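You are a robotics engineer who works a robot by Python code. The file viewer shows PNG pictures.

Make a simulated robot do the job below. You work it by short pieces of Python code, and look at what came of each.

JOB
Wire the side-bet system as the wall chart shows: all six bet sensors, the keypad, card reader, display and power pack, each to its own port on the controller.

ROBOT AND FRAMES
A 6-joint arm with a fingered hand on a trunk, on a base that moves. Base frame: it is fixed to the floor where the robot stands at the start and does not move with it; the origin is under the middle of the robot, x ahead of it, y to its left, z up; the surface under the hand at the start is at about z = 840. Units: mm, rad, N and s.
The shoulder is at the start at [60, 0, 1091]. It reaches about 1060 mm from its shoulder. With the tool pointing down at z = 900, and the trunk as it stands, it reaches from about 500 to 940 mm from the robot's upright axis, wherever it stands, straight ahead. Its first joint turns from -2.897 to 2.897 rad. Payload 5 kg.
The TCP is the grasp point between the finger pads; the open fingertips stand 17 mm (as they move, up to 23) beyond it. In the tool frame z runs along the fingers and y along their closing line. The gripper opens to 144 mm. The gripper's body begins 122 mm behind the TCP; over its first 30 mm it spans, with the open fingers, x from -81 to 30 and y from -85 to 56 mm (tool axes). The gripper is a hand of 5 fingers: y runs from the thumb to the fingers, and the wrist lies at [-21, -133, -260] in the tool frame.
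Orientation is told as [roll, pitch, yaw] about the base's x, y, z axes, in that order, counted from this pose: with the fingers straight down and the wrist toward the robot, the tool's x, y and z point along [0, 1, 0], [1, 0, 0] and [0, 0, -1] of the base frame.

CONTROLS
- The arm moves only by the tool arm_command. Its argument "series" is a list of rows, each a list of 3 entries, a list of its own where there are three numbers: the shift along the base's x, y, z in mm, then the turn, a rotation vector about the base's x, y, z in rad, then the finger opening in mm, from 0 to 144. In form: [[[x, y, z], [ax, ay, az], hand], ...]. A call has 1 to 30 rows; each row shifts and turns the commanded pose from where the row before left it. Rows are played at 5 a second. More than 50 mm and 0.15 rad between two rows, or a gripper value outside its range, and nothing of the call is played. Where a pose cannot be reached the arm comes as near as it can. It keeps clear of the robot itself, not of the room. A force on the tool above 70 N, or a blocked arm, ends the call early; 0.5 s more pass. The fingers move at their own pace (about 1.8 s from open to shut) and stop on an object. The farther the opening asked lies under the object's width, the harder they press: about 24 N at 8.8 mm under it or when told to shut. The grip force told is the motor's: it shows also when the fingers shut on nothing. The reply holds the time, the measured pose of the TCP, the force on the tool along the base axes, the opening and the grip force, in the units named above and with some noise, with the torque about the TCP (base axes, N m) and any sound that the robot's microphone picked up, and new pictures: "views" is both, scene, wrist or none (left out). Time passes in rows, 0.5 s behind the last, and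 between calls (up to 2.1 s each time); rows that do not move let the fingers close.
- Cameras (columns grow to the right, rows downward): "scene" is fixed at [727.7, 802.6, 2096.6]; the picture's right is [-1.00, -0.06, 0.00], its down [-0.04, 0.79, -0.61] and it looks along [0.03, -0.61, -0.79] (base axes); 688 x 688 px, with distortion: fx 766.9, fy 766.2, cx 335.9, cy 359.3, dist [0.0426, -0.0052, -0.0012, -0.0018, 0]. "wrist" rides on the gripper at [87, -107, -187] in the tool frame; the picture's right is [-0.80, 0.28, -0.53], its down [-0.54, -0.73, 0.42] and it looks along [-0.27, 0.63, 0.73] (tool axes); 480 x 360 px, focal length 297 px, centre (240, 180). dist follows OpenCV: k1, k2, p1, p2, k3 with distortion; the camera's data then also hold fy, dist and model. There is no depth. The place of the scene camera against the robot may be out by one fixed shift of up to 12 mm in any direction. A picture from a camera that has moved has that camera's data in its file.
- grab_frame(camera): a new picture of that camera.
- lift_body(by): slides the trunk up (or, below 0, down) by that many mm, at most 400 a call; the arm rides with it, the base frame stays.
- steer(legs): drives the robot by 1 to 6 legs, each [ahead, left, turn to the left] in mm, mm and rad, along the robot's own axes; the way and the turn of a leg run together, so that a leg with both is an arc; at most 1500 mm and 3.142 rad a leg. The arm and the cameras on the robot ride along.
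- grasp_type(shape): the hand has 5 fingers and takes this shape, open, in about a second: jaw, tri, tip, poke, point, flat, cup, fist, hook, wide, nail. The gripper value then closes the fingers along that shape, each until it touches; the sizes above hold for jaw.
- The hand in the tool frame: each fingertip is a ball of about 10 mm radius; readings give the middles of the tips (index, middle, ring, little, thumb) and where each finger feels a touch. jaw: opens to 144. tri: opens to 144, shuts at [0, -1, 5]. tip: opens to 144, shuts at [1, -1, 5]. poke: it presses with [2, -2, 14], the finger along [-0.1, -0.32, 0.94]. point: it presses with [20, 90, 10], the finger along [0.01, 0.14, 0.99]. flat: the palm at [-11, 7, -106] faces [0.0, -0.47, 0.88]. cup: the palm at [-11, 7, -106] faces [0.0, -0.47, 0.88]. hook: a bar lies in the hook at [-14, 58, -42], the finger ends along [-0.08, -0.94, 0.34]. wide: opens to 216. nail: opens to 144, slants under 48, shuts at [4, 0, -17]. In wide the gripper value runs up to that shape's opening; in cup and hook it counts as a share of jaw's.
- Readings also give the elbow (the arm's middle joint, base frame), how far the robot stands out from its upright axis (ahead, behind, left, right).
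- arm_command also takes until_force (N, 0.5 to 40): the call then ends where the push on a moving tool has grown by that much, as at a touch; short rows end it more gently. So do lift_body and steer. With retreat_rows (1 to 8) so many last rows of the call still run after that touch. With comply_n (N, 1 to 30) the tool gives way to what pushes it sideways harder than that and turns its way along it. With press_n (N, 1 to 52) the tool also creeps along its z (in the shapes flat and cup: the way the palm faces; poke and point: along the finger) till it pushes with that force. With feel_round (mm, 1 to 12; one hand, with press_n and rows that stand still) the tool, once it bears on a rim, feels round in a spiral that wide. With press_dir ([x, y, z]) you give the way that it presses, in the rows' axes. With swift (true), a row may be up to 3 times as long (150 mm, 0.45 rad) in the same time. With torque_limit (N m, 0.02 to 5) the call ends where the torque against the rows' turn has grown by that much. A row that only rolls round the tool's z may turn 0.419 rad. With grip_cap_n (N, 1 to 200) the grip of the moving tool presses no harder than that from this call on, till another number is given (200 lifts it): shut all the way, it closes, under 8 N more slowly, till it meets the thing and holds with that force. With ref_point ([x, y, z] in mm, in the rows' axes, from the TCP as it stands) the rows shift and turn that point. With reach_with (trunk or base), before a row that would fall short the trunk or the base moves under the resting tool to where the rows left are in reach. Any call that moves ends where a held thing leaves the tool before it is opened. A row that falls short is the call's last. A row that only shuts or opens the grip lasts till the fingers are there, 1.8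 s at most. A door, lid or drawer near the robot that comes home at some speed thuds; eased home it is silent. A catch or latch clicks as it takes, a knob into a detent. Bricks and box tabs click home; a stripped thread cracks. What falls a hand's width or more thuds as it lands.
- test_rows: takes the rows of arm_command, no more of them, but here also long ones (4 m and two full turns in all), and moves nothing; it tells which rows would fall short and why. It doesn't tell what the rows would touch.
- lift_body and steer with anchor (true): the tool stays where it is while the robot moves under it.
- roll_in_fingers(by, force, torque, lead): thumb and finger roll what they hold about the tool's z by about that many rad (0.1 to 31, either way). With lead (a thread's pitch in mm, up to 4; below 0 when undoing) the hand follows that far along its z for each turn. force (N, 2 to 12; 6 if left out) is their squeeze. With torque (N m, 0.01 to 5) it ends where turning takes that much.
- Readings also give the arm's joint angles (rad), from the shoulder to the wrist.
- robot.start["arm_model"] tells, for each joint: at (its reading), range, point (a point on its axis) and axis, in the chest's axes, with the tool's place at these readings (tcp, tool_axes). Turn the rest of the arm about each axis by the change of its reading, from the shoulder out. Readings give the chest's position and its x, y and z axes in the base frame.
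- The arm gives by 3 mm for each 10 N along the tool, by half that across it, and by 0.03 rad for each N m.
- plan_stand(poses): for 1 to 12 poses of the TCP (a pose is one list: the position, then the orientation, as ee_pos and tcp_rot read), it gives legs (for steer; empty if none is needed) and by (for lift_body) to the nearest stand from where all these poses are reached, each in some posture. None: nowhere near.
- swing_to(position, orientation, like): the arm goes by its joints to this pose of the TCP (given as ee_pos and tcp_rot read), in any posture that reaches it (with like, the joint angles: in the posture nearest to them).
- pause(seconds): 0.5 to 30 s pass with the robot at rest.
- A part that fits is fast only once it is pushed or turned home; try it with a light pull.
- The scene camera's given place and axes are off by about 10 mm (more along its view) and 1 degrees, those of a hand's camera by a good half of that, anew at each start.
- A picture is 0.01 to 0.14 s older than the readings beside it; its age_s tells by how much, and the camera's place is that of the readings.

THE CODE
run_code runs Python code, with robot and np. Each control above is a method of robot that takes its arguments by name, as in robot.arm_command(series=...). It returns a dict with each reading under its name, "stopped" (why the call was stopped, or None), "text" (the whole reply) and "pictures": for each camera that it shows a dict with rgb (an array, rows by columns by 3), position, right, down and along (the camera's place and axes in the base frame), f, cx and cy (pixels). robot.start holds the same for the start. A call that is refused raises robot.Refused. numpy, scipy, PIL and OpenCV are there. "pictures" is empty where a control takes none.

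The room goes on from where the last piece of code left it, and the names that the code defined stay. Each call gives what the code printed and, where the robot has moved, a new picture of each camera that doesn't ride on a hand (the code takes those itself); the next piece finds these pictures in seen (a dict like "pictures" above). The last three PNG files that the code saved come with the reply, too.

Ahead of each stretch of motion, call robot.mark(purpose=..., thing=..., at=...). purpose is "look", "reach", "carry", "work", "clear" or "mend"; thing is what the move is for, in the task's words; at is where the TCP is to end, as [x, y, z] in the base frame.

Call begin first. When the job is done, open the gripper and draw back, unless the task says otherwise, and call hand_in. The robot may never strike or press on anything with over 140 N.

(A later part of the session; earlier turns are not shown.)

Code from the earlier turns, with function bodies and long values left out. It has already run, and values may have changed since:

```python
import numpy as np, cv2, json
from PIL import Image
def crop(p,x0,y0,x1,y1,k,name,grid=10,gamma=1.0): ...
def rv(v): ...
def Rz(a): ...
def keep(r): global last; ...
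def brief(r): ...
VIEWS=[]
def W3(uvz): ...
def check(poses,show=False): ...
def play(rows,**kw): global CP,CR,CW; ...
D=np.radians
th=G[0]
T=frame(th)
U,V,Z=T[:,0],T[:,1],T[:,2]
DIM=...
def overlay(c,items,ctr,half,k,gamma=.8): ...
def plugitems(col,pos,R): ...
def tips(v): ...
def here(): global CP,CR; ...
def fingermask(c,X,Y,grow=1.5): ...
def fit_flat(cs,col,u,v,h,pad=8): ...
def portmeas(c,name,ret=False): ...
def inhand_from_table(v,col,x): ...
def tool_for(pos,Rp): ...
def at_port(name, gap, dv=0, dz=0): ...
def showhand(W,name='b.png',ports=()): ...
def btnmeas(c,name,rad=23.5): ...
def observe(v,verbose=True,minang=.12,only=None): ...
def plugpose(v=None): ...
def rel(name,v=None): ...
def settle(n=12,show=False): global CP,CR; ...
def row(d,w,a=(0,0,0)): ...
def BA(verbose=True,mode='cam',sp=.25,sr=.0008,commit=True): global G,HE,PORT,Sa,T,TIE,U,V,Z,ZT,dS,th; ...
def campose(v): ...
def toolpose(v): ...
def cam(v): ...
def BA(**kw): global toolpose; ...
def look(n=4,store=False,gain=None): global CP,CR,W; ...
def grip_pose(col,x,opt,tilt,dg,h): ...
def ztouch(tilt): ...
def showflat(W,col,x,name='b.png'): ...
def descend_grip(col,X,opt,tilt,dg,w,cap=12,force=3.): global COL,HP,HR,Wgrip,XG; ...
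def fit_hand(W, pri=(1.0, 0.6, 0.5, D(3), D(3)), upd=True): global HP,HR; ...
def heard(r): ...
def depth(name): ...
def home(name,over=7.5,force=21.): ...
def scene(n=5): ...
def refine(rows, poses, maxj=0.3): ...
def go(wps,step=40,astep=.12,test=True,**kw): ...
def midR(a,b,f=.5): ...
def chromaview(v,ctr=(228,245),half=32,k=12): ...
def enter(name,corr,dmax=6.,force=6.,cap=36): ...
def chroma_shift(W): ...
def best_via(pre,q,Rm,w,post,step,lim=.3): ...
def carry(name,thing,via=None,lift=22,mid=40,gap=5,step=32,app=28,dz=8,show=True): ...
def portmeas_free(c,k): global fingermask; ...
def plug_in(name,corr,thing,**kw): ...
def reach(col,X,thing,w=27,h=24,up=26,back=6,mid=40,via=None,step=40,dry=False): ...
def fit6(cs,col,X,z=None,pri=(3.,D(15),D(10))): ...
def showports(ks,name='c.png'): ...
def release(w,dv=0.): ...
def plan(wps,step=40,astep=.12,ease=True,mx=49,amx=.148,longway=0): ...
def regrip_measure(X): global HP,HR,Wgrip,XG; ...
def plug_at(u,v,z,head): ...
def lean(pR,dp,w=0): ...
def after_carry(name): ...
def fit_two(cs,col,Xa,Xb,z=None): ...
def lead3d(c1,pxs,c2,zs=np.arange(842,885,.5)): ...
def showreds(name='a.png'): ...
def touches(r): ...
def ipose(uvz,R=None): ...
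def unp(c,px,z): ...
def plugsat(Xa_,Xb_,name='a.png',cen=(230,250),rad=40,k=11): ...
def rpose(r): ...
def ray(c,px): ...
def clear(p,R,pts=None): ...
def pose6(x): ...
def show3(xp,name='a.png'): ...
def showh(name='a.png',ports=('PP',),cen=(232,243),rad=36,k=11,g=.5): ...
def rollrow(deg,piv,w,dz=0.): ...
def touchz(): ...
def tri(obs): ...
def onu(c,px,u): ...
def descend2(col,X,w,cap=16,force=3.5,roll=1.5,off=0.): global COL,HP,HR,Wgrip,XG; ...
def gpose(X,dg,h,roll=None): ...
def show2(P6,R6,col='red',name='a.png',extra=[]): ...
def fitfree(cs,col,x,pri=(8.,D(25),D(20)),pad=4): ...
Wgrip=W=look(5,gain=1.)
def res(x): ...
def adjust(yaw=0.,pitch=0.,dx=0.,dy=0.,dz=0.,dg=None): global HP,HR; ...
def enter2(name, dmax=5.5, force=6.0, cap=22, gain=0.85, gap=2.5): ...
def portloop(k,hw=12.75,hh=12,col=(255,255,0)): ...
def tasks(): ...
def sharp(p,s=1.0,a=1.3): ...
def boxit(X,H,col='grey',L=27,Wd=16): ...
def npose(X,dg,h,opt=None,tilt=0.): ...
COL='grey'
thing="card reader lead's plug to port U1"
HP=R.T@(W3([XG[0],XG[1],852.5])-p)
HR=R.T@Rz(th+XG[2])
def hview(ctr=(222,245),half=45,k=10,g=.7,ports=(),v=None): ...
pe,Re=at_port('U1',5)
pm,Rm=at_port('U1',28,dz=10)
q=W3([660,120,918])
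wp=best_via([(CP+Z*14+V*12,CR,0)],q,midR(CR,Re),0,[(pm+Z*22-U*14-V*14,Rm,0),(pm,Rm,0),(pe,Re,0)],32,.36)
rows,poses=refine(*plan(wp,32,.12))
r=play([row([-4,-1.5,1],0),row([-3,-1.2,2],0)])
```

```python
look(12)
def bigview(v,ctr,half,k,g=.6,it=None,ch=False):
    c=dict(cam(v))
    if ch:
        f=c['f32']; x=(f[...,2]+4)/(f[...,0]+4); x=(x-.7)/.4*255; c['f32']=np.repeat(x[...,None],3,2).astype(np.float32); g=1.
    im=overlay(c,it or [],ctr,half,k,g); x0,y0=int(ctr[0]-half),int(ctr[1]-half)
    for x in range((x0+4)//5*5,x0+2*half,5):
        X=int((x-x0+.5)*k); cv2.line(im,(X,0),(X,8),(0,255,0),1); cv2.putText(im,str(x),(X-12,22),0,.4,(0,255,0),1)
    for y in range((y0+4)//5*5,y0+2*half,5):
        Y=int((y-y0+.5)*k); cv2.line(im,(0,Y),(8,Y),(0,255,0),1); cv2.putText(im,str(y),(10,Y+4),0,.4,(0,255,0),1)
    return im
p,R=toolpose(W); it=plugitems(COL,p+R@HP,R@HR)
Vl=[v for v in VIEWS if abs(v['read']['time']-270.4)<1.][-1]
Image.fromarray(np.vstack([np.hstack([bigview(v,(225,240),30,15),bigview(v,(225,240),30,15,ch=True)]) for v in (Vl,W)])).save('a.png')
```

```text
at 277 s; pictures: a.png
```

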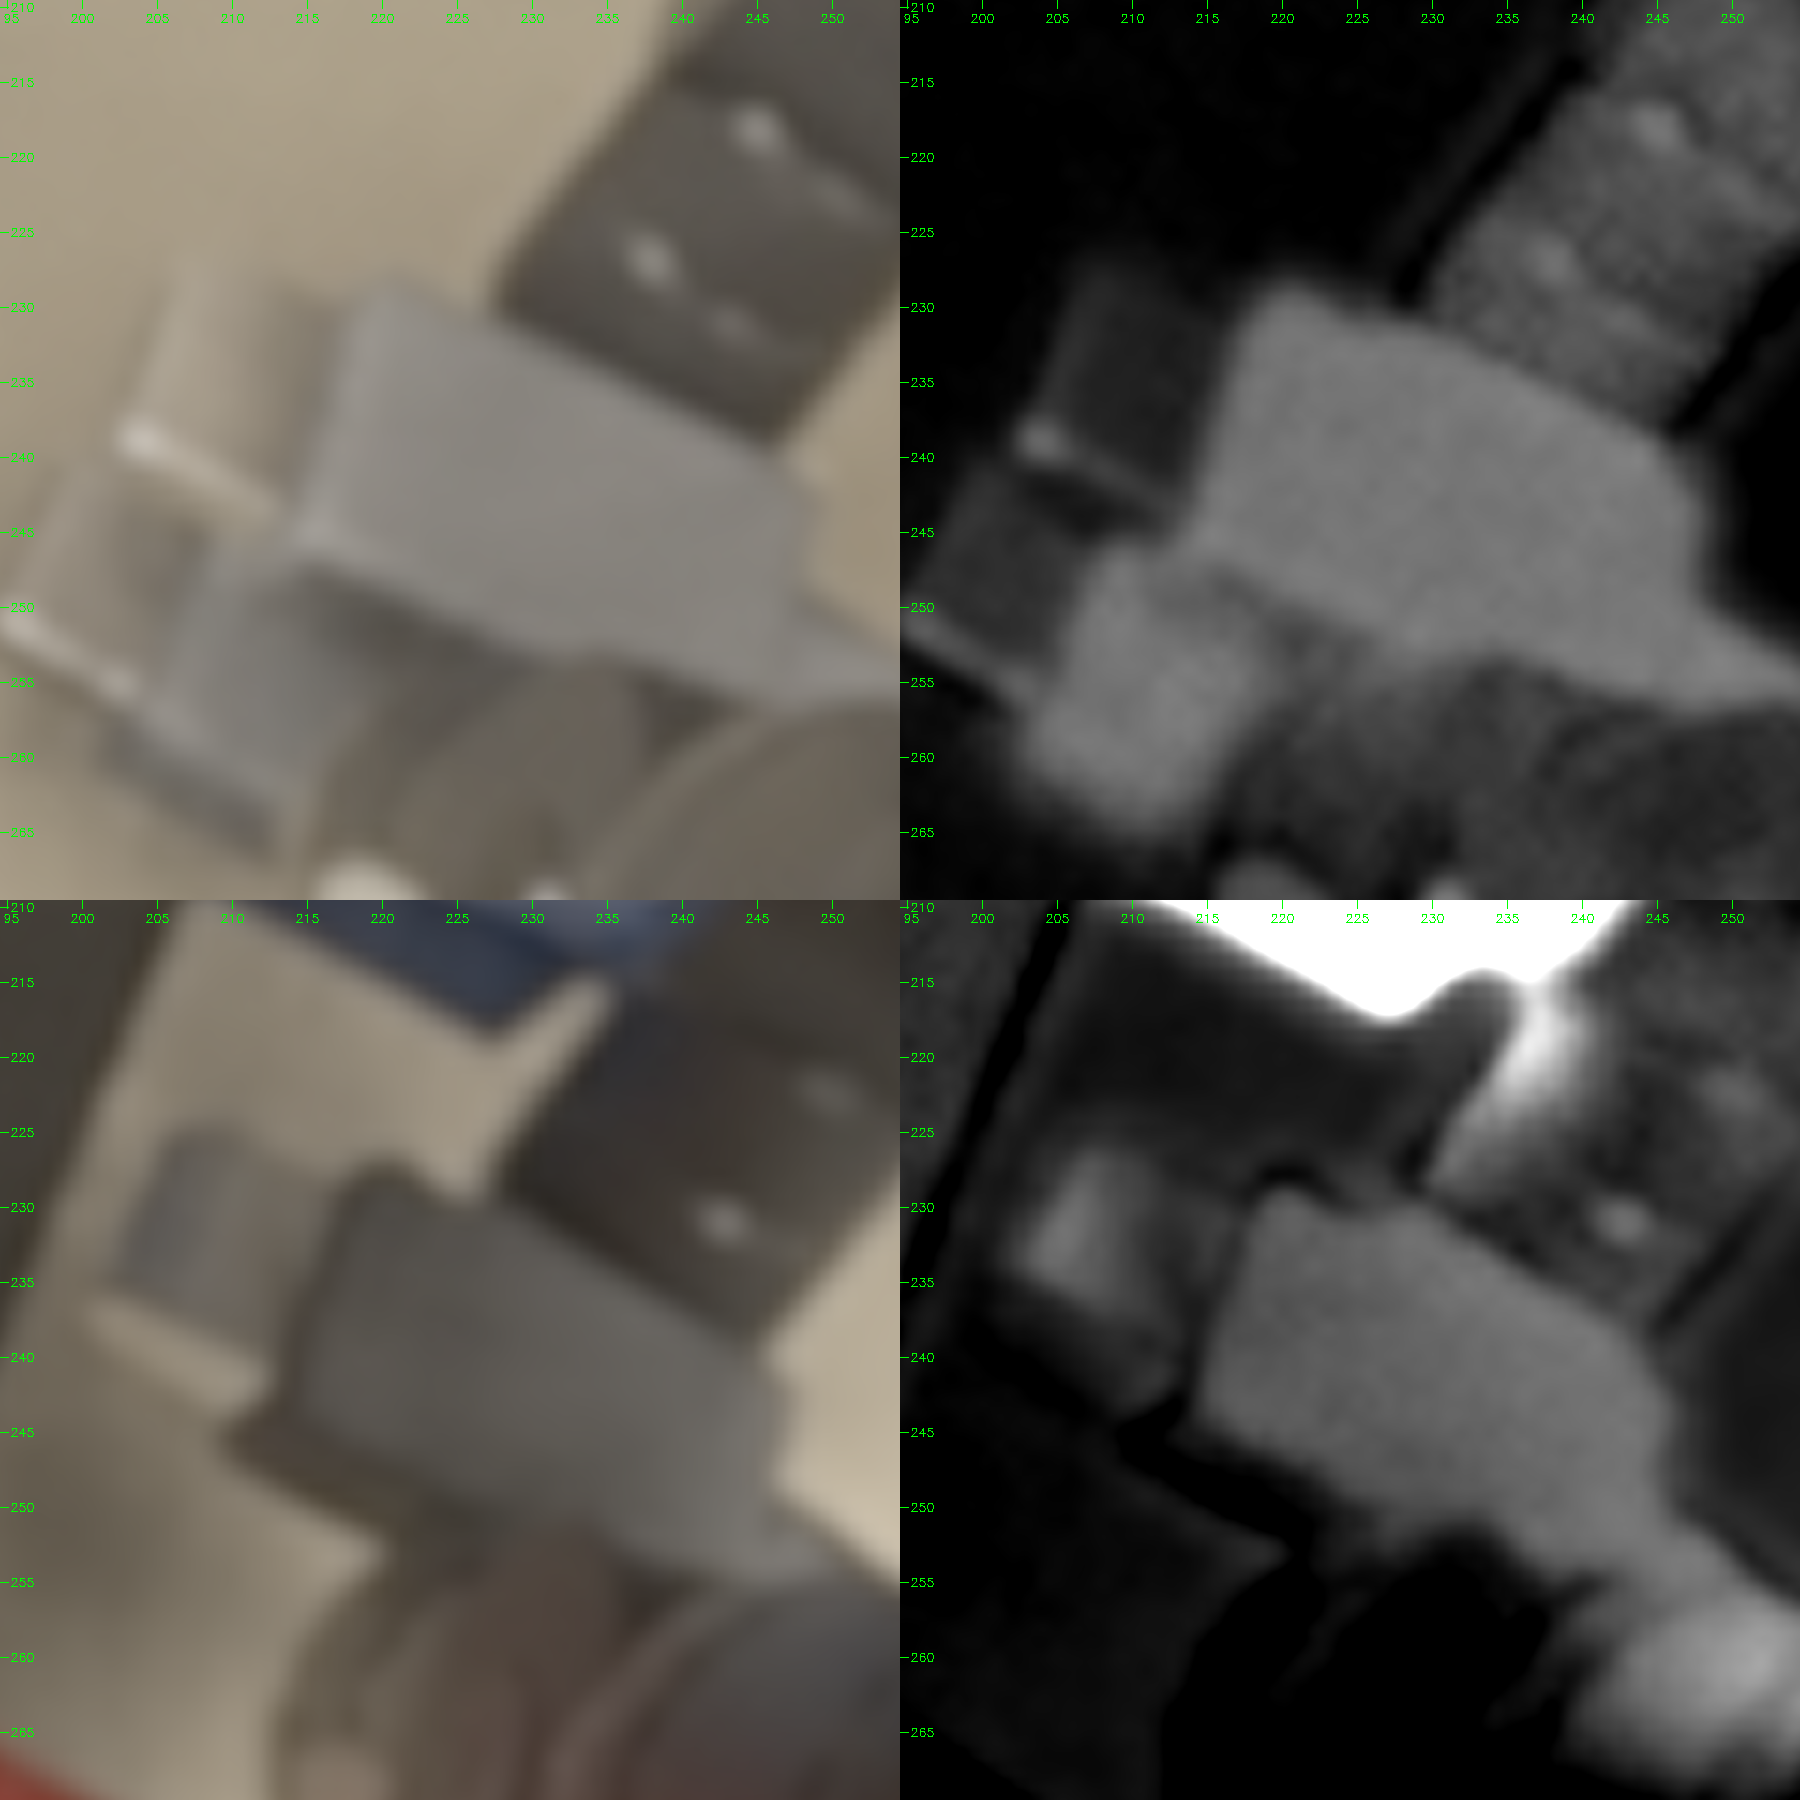

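```python
adjust(yaw=-2.8,pitch=-1.2,dx=.7,dy=-.2,dg=17.4)
c=cam(W); p,R=toolpose(W)
it=plugitems(COL,p+R@HP,R@HR)+plugitems('blue',PORT['A'],Rz(th))[:1]+plugitems('red',PORT['DC'],Rz(th))[:1]+plugitems('blue',PORT['B'],Rz(th))[:1]
Image.fromarray(np.hstack([bigview(W,(220,235),65,7,g=.55),bigview(W,(220,235),65,7,g=.55,it=it)])).save('a.png')
rel('U1',W)
```

```text
tip-port uvz [-10.22  -2.02   1.74] roll,pitch,yaw [ 0.18 -1.1  -2.32]
at 277 s; pictures: a.png
```

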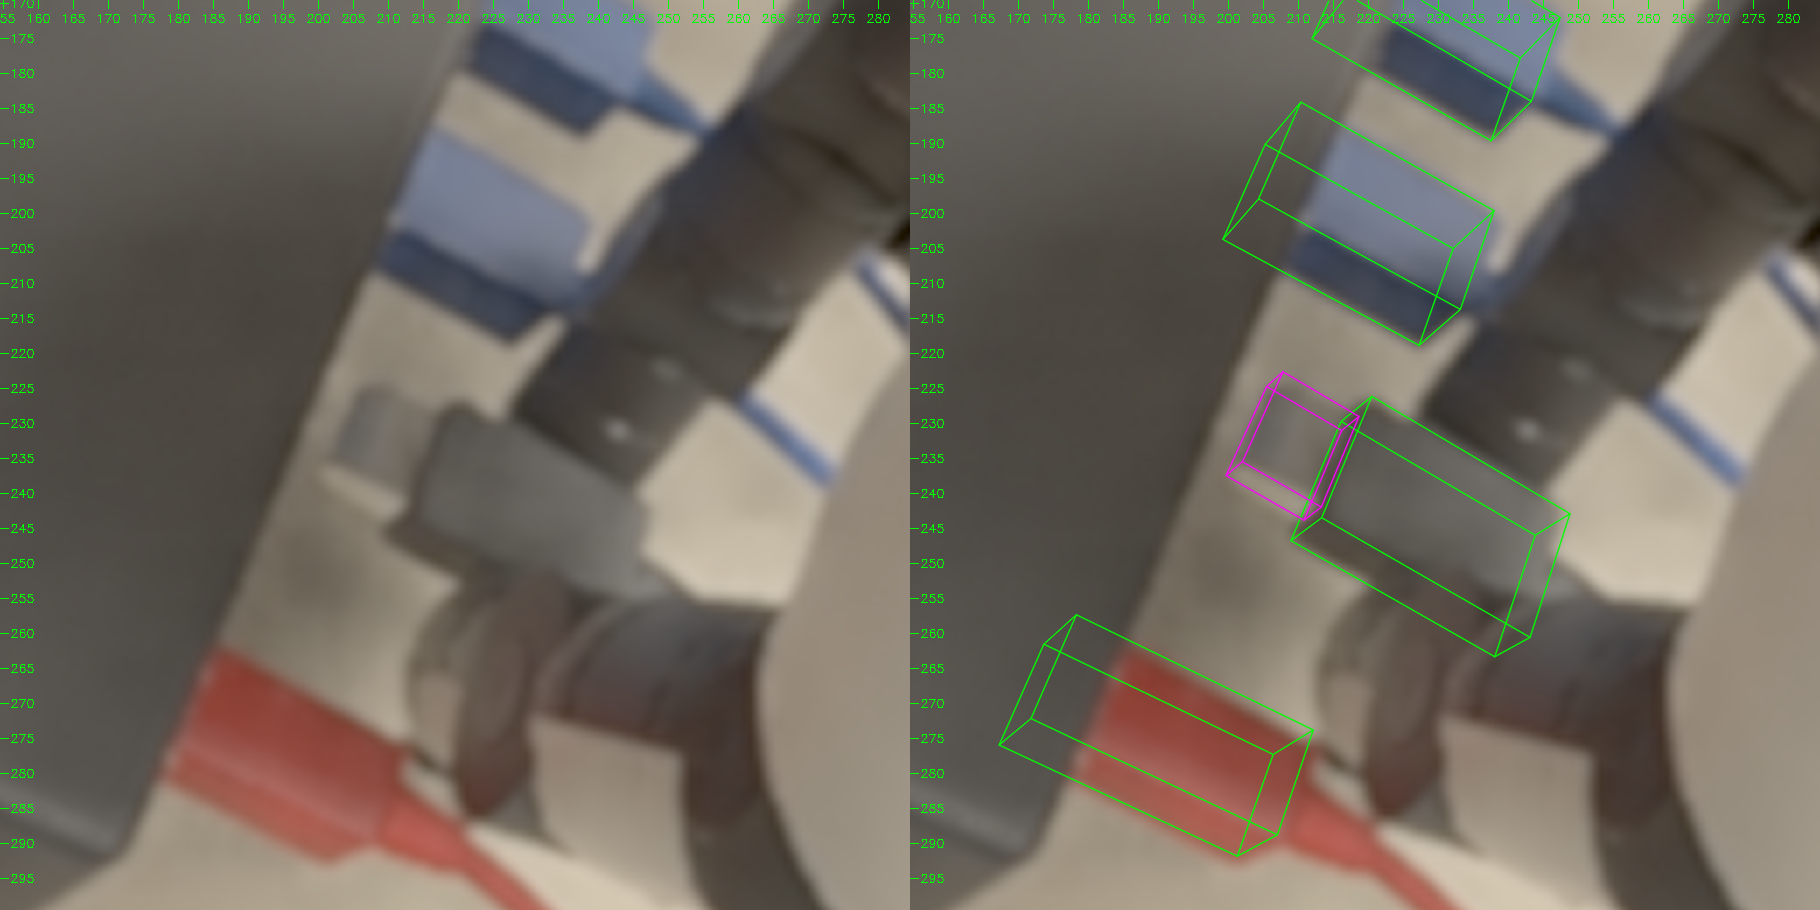

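```python
def at_tip(name,e,pitch=0.,yaw=0.,roll=0.):
    Rp=Rz(th+D(yaw))@rv([0,D(pitch),0])@rv([D(roll),0,0]); return tool_for(PORT[name]+T@np.array(e,float)-Rp[:,0]*DIM[COL]['tl'],Rp)
look(1,gain=1.)
pt,Rt=at_tip('U1',[-8.5,0,.4],9.); print(clear(*at_tip('U1',[6,0,0],9.)),clear(*at_tip('U1',[12,0,0],9.)))
robot.mark(purpose="work",thing=thing,at=at_port('U1',-10)[0].round().tolist())
r=go([(pt,Rt,0)],step=5,astep=.1)
look(3,gain=1.); rel('U1',W); print((tips(W)@T).round(1).tolist(),W['read']['touch'])
Image.fromarray(hview(ctr=(220,238),half=55,k=8,ports=['U1'],g=.55)).save('b.png')
```

```text
(np.float64(7.5), 'low', 6) (np.float64(1.8), 'low', 14)
t 278.3 uvz [764.7 260.5 886.2] rot [-0.087, -0.017, -1.905] F(uvz) [-0.4  0.3  0.6] w 8.5 g 14.3 stop None
tip-port uvz [-7.85  0.19  1.35] roll,pitch,yaw [-0.13  9.05 -0.05]
[[765.8, 246.2, 880.3], [765.9, 277.3, 882.0]] [[1.7, 9.5, 5.9], None, None, None, [2.3, -9.1, 5.2]]
at 278 s; pictures: scene, b.png
```

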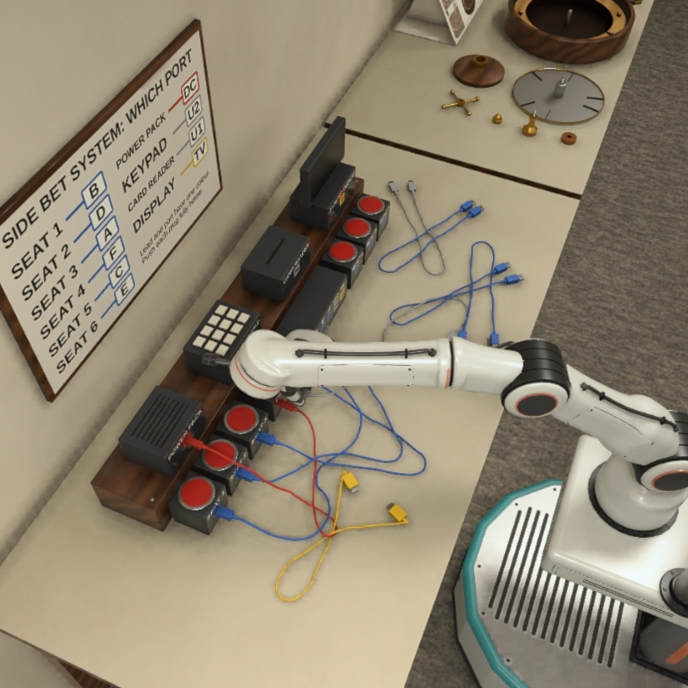

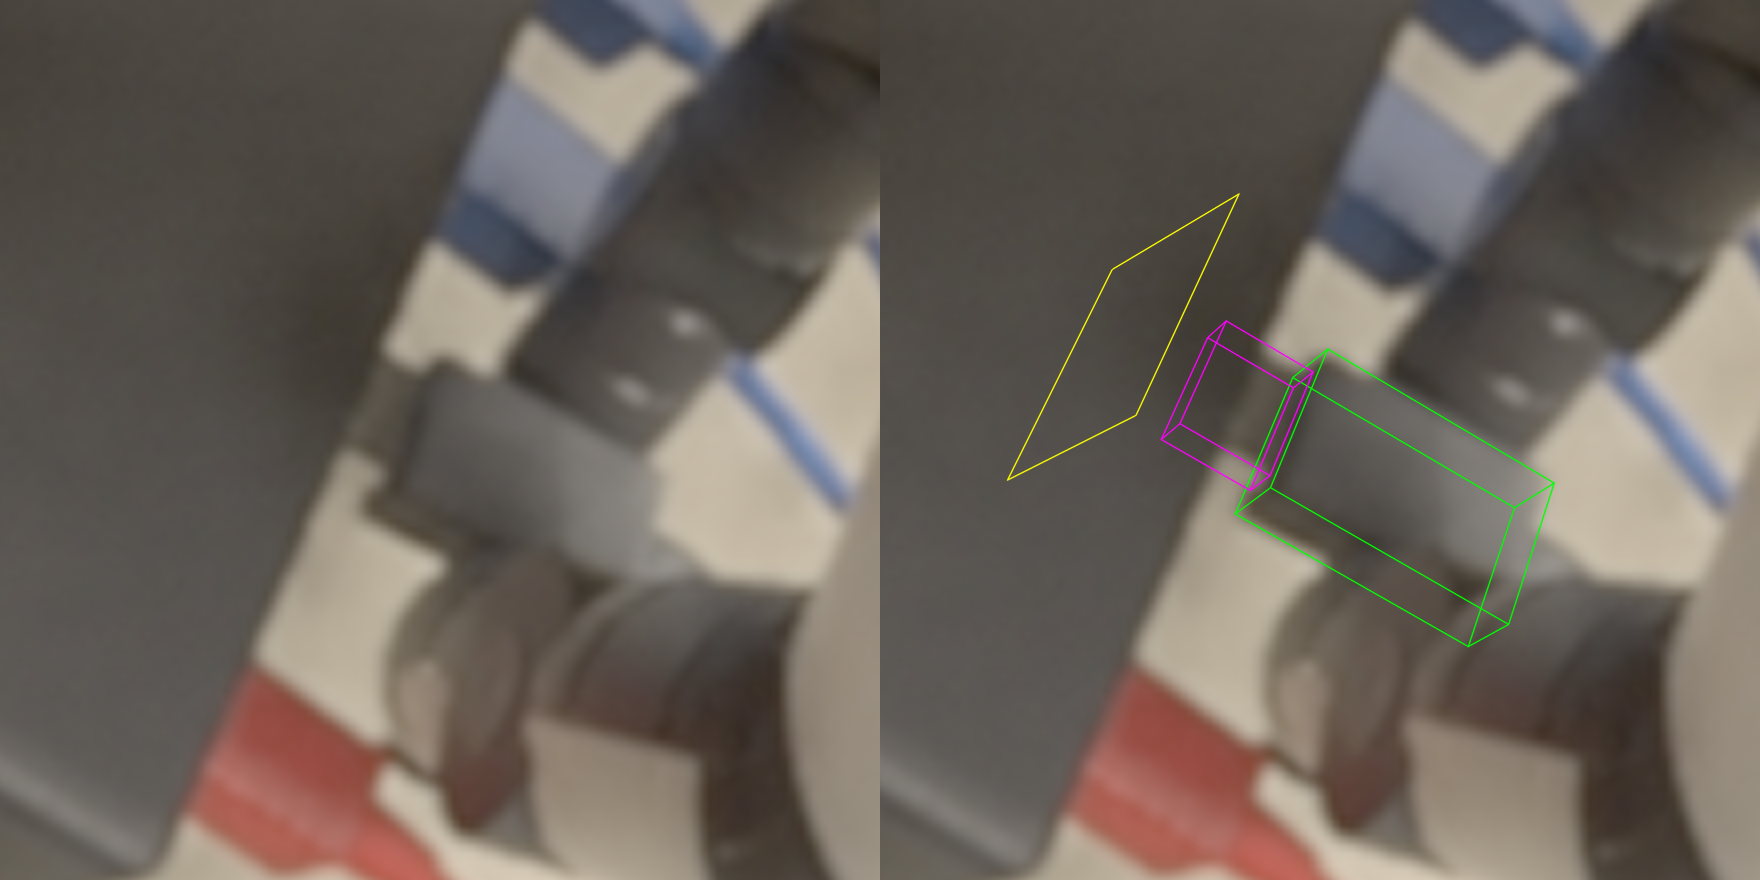

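```python
r=play([row([2.5,-.2,-.8],0)]+[row([2.6,0,0],0)]*4,until_force=5.,grip_cap_n=18); brief(r)
look(3,gain=1.); print(depth('U1').round(1),heard(r)); print((tips(W)@T).round(1).tolist(),W['read']['touch'],W['read']['fingertips'][0],W['read']['fingertips'][4])
Image.fromarray(hview(ctr=(220,238),half=55,k=8,ports=['U1'],g=.55)).save('b.png')
```

```text
t 280.0 uvz [770.2 260.8 885.8] rot [-0.088, -0.017, -1.902] F(uvz) [-4.4 -1.1  0.9] w 8.4 g 17.8 stop stopped in row 5: the force on the tool changed by as much as was asked; the commanded pose now lies on the row's line, as far along as the tool got
[-2.   0.2  0.8] []
[[771.0, 244.7, 880.5], [765.8, 277.5, 882.3]] [[-0.6, 7.5, 6.2], None, None, None, [-0.8, -13.0, 4.9]] [0.7, 15.5, 5.8] [-3.9, -17.3, 3.8]
at 280 s; pictures: scene, b.png
```

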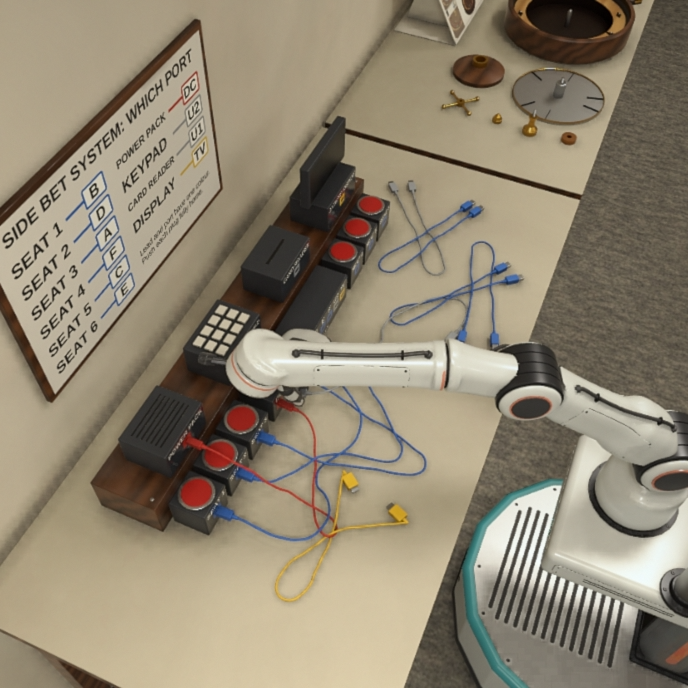

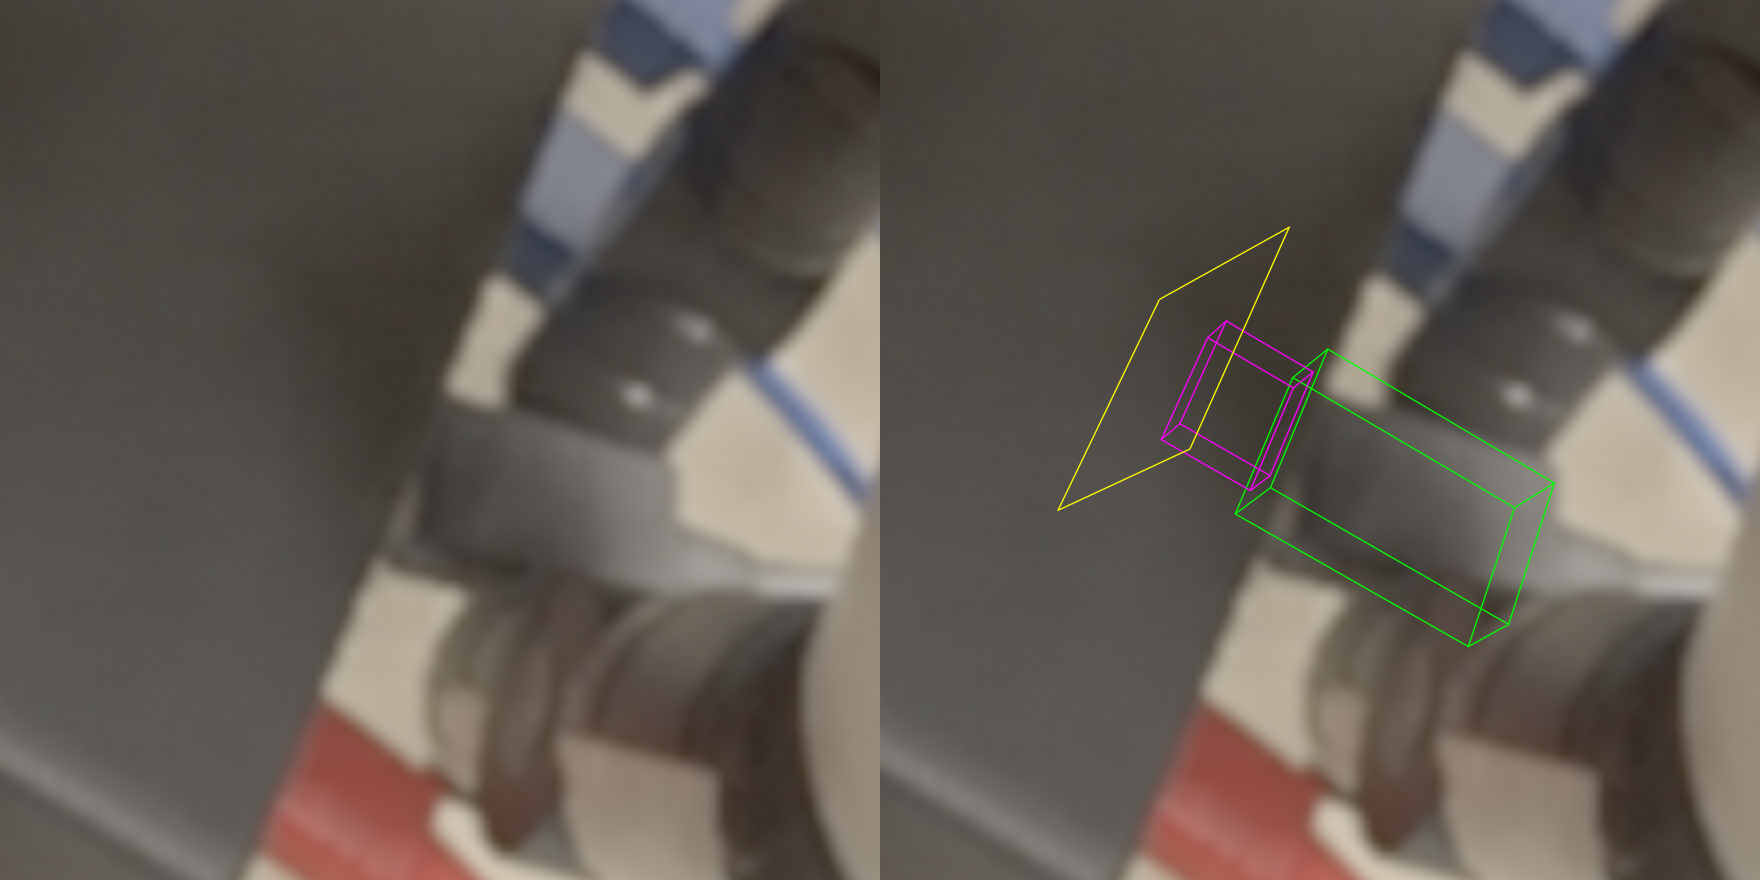

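```python
look(1,gain=1.)
robot.mark(purpose="mend",thing=thing,at=at_port('U1',2)[0].round().tolist())
p1,R1=at_tip('U1',[-9.5,0,2.5],10.,1.5); p2,R2=at_tip('U1',[-8.5,0,7.5],11.,3.); p3,R3=at_tip('U1',[-3.,0,7.],11.,3.); p4,R4=at_tip('U1',[-3.,0,.3],11.,3.)
r=go([(p1,R1,0),(p2,R2,0),(p3,R3,0)],step=4.5,astep=.1,until_force=8.)
look(3,gain=1.); rel('U1',W); print((tips(W)@T).round(1).tolist(),W['read']['touch'],W['read']['fingertips'][0],W['read']['fingertips'][4])
Image.fromarray(hview(ctr=(220,238),half=55,k=8,ports=['U1'],g=.55)).save('b.png')
```

```text
t 281.9 uvz [770.  256.5 892.3] rot [-0.118, -0.019, -1.861] F(uvz) [ 0.4 -0.7  0.5] w 8.5 g 17.8 stop None
tip-port uvz [-3.03 -2.13  5.9 ] roll,pitch,yaw [-0.5  10.86  2.47]
[[770.8, 241.4, 886.3], [770.9, 273.8, 886.1]] [[1.7, 7.6, 5.5], None, None, None, [2.5, -8.3, 4.9]] [0.7, 15.5, 5.8] [2.8, -16.8, 5.2]
at 282 s; pictures: scene, b.png
```

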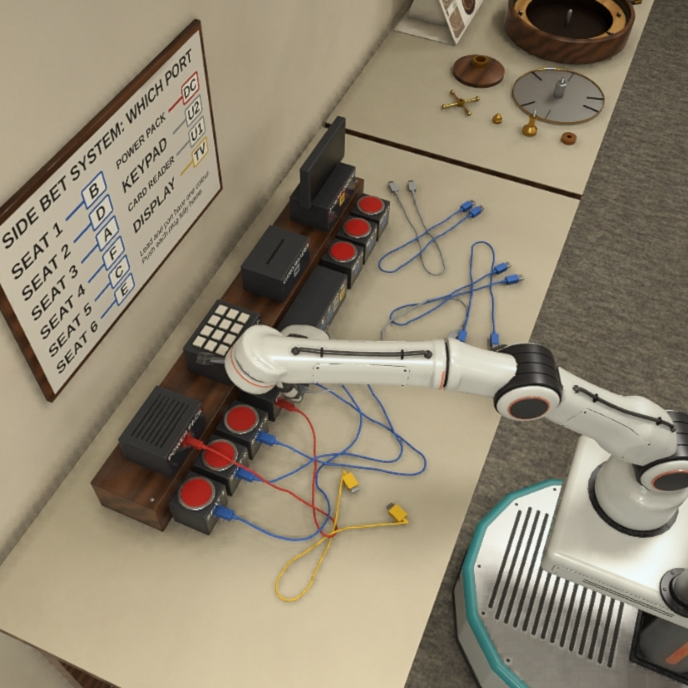

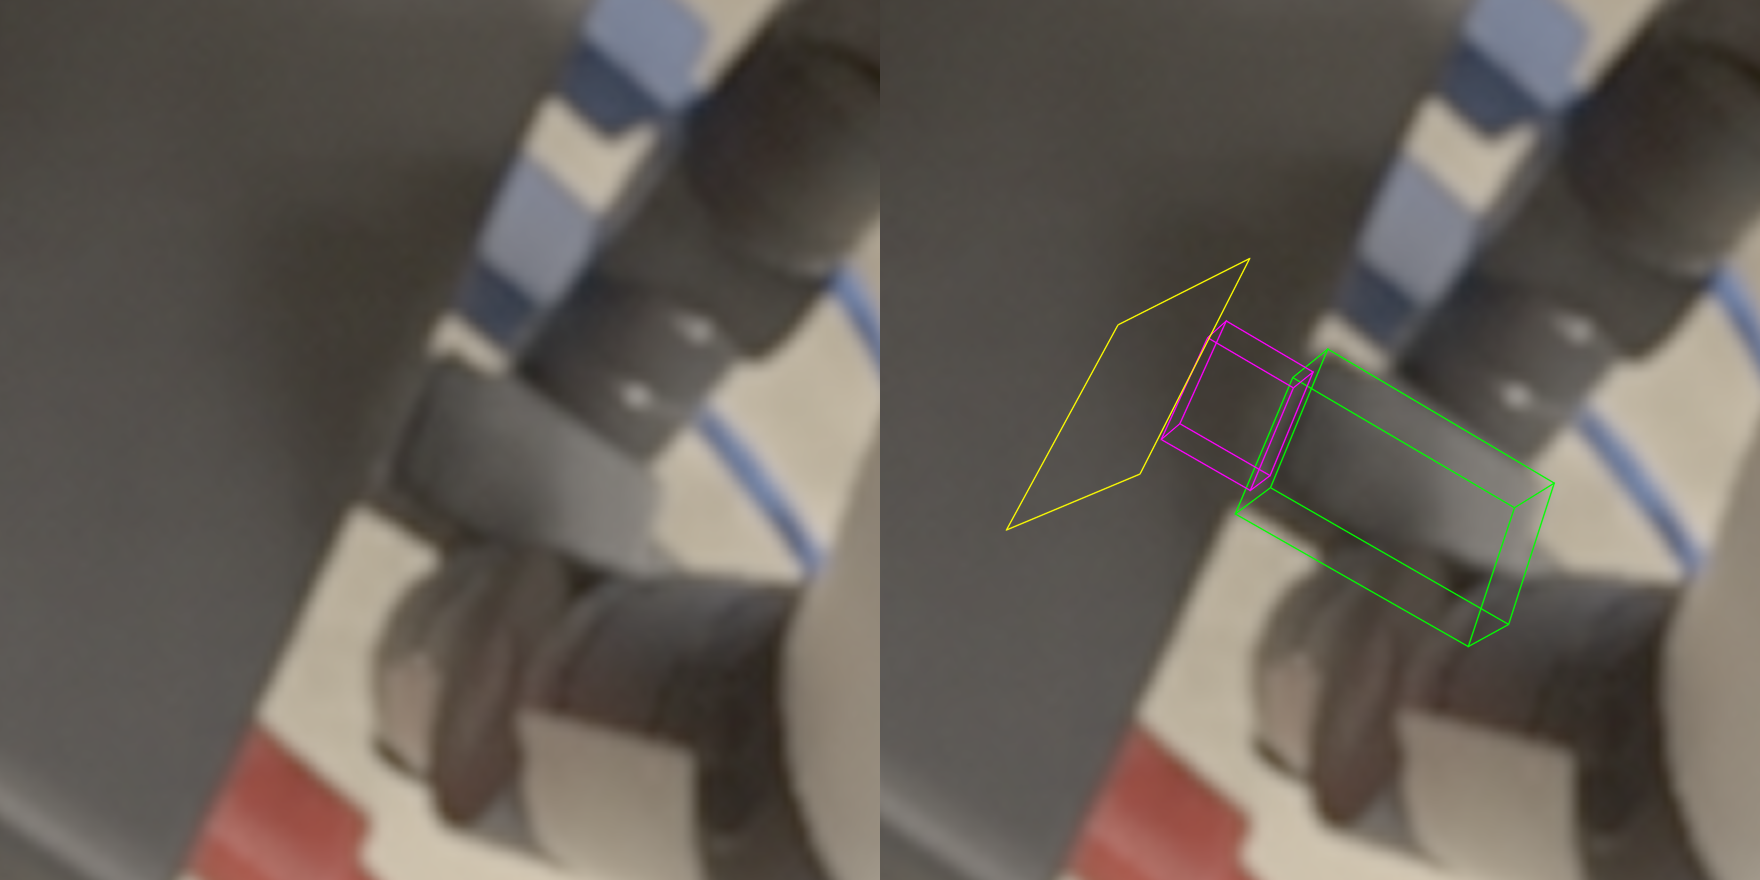

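```python
adjust(yaw=-1.,dg=17.4); e=rel('U1',W)
robot.mark(purpose="work",thing=thing,at=at_port('U1',-10)[0].round().tolist())
r=play([row([0,-e[1]*.7,(.3-e[2])/2],0),row([0,-e[1]*.2,(.3-e[2])/2],0)],until_force=5.); brief(r)
look(3,gain=1.); rel('U1',W); print((tips(W)@T).round(1).tolist(),W['read']['touch'],W['read']['fingertips'][0],W['read']['fingertips'][4])
Image.fromarray(hview(ctr=(220,238),half=55,k=8,ports=['U1'],g=.55)).save('b.png')
```

```text
tip-port uvz [-3.01 -2.6   5.9 ] roll,pitch,yaw [-0.6  10.86  1.47]
t 283.2 uvz [770.1 260.2 886.7] rot [-0.118, -0.019, -1.861] F(uvz) [-0.6  0.2 -0.1] w 8.5 g 17.9 stop None
tip-port uvz [-2.85  0.77  0.67] roll,pitch,yaw [-0.58 10.94  1.48]
[[771.0, 244.8, 881.1], [769.5, 277.5, 880.7]] [[0.7, 8.5, 6.6], None, None, None, [0.8, -10.2, 5.1]] [0.7, 15.5, 5.8] [1.3, -17.3, 5.6]
at 284 s; pictures: scene, b.png
```

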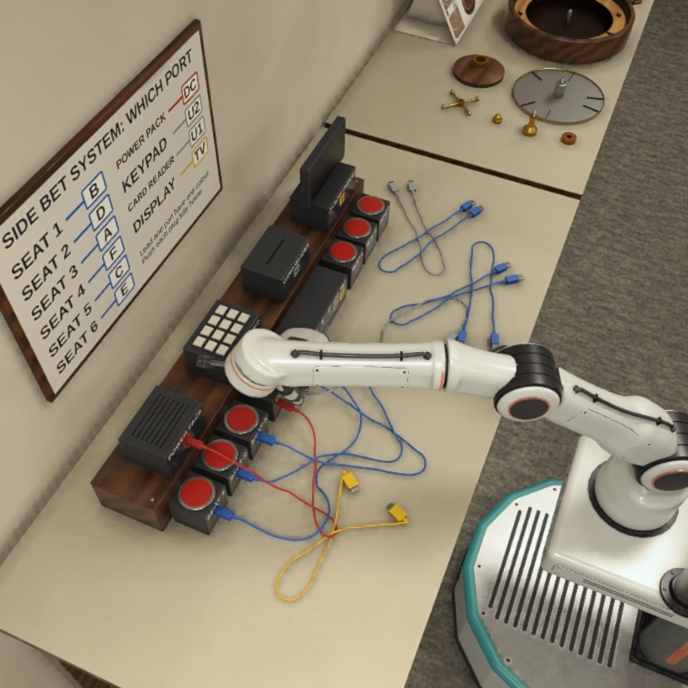

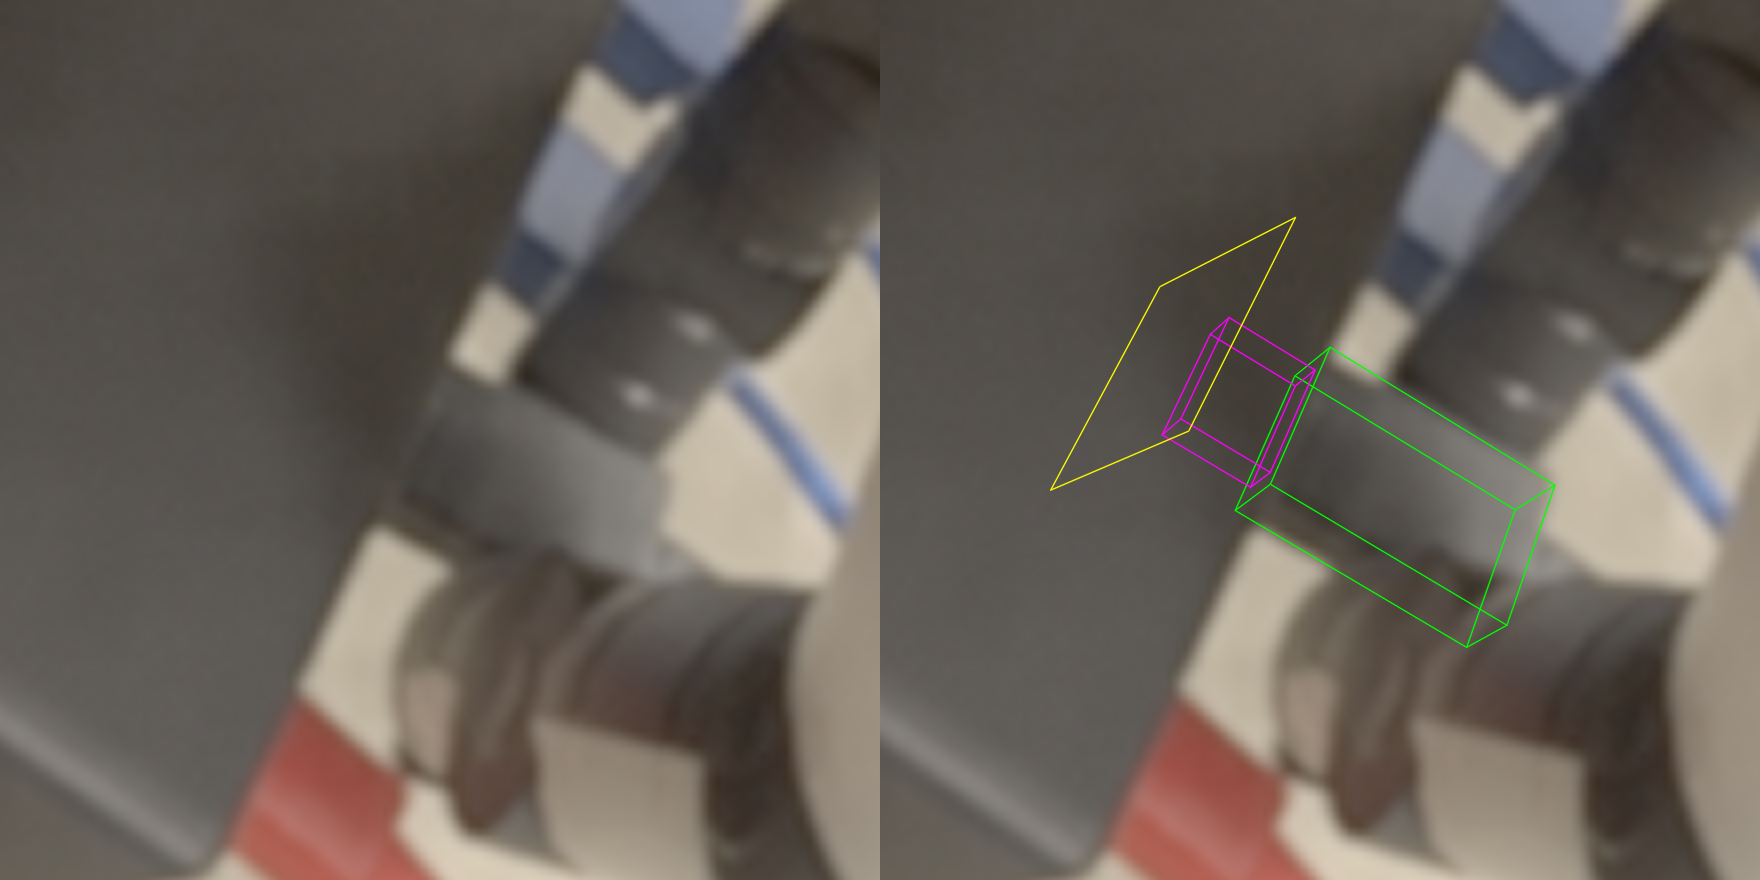

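```python
pt,Rt=at_tip('U1',[-1.2,.1,.3],11.,3.5)
r=go([(pt,Rt,0)],step=5,astep=.1,until_force=5.)
look(3,gain=1.); rel('U1',W); print((tips(W)@T).round(1).tolist(),W['read']['touch'],W['read']['fingertips'][0],W['read']['fingertips'][4])
Image.fromarray(hview(ctr=(220,238),half=55,k=8,ports=['U1'],g=.55)).save('b.png')
```

```text
t 284.7 uvz [771.4 258.7 887.3] rot [-0.12, -0.005, -1.828] F(uvz) [0.9 1.8 0.2] w 8.5 g 18.0 stop None
tip-port uvz [-1.14  0.16  1.3 ] roll,pitch,yaw [-0.03 10.98  3.47]
[[773.1, 244.4, 881.2], [769.3, 275.7, 882.4]] [[1.3, 10.3, 6.1], None, None, None, [0.4, -8.8, 5.9]] [0.7, 14.3, 6.2] [-0.2, -17.2, 4.9]
at 285 s; pictures: scene, b.png
```

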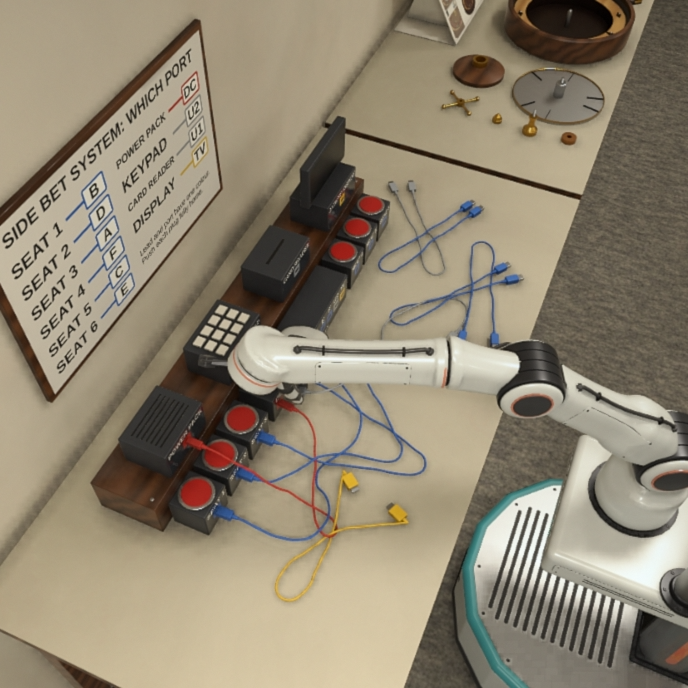

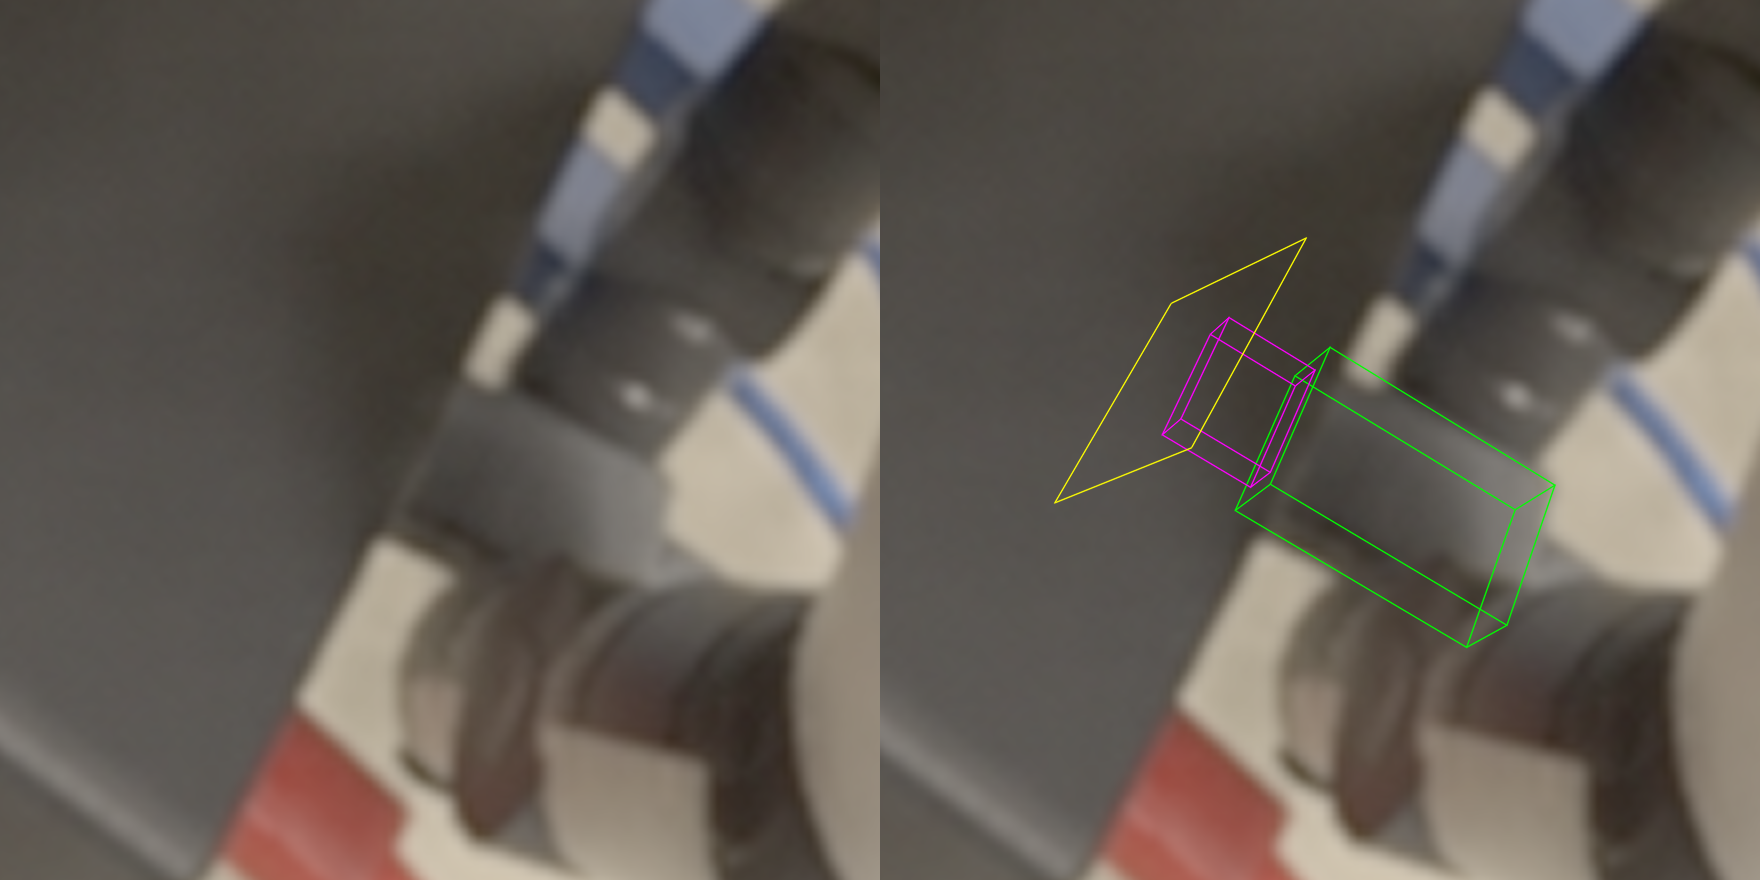

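```python
adjust(yaw=6.,dy=.2,dx=-1.,dg=17.4); rel('U1',W)
i0=hview(ctr=(220,238),half=45,k=9,g=.55)
pt,Rt=at_tip('U1',[-1.2,-.3,.3],14.,1.); print(((pt-CP)@T).round(1),clear(*at_tip('U1',[6,0,0],14.)))
r=go([(pt,Rt,0)],step=5,astep=.09,until_force=5.)
look(3,gain=1.); rel('U1',W); print((tips(W)@T).round(1).tolist(),W['read']['touch'],W['read']['fingertips'][0],W['read']['fingertips'][4])
Image.fromarray(np.vstack([i0,hview(ctr=(220,238),half=45,k=9,g=.55)])).save('b.png')
```

```text
tip-port uvz [-2.45  3.15  1.53] roll,pitch,yaw [ 0.54 10.98  9.45]
[1.6 0.6 0.1] (np.float64(0.5), 'low', 14)
CHECK 3.194059236649457 2.5819332549377254
[[-0.4   0.89  0.65 -1.55  2.44  0.8 ]
 [-0.39  0.95  0.54 -1.67  2.59  0.69]
 [-0.39  1.04  0.39 -1.9   2.84  0.44]
 [-0.38  1.26  0.1  -2.86  2.86 -2.14]
 [-0.28  1.49  0.1  -2.86  2.86 -3.  ]
 [-0.24  1.55  0.1  -2.86  2.86 -3.  ]
 [-0.23  1.56  0.1  -2.86  2.86 -3.  ]]
every row is in reach
fingertips at the last pose, as now bent (base frame): [[809.0, -39.0, 882.0], [819.0, -21.0, 971.0], [800.0, -9.0, 985.0], [787.0, -1.0, 994.0], [821.0, -10.0, 882.0]]
Traceback (most recent call last):
  File "code178", line 4, in <module>
    r=go([(pt,Rt,0)],step=5,astep=.09,until_force=5.)
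  File "code46", line 16, in go
    print('CHECK',w,j); check(poses,True); print(robot.test_rows(series=rows[:30])['text']); raise RuntimeError('path')
                                                                                             ^^^^^^^^^^^^^^^^^^^^^^^^^^
RuntimeError: path
at 285 s; pictures: scene
```

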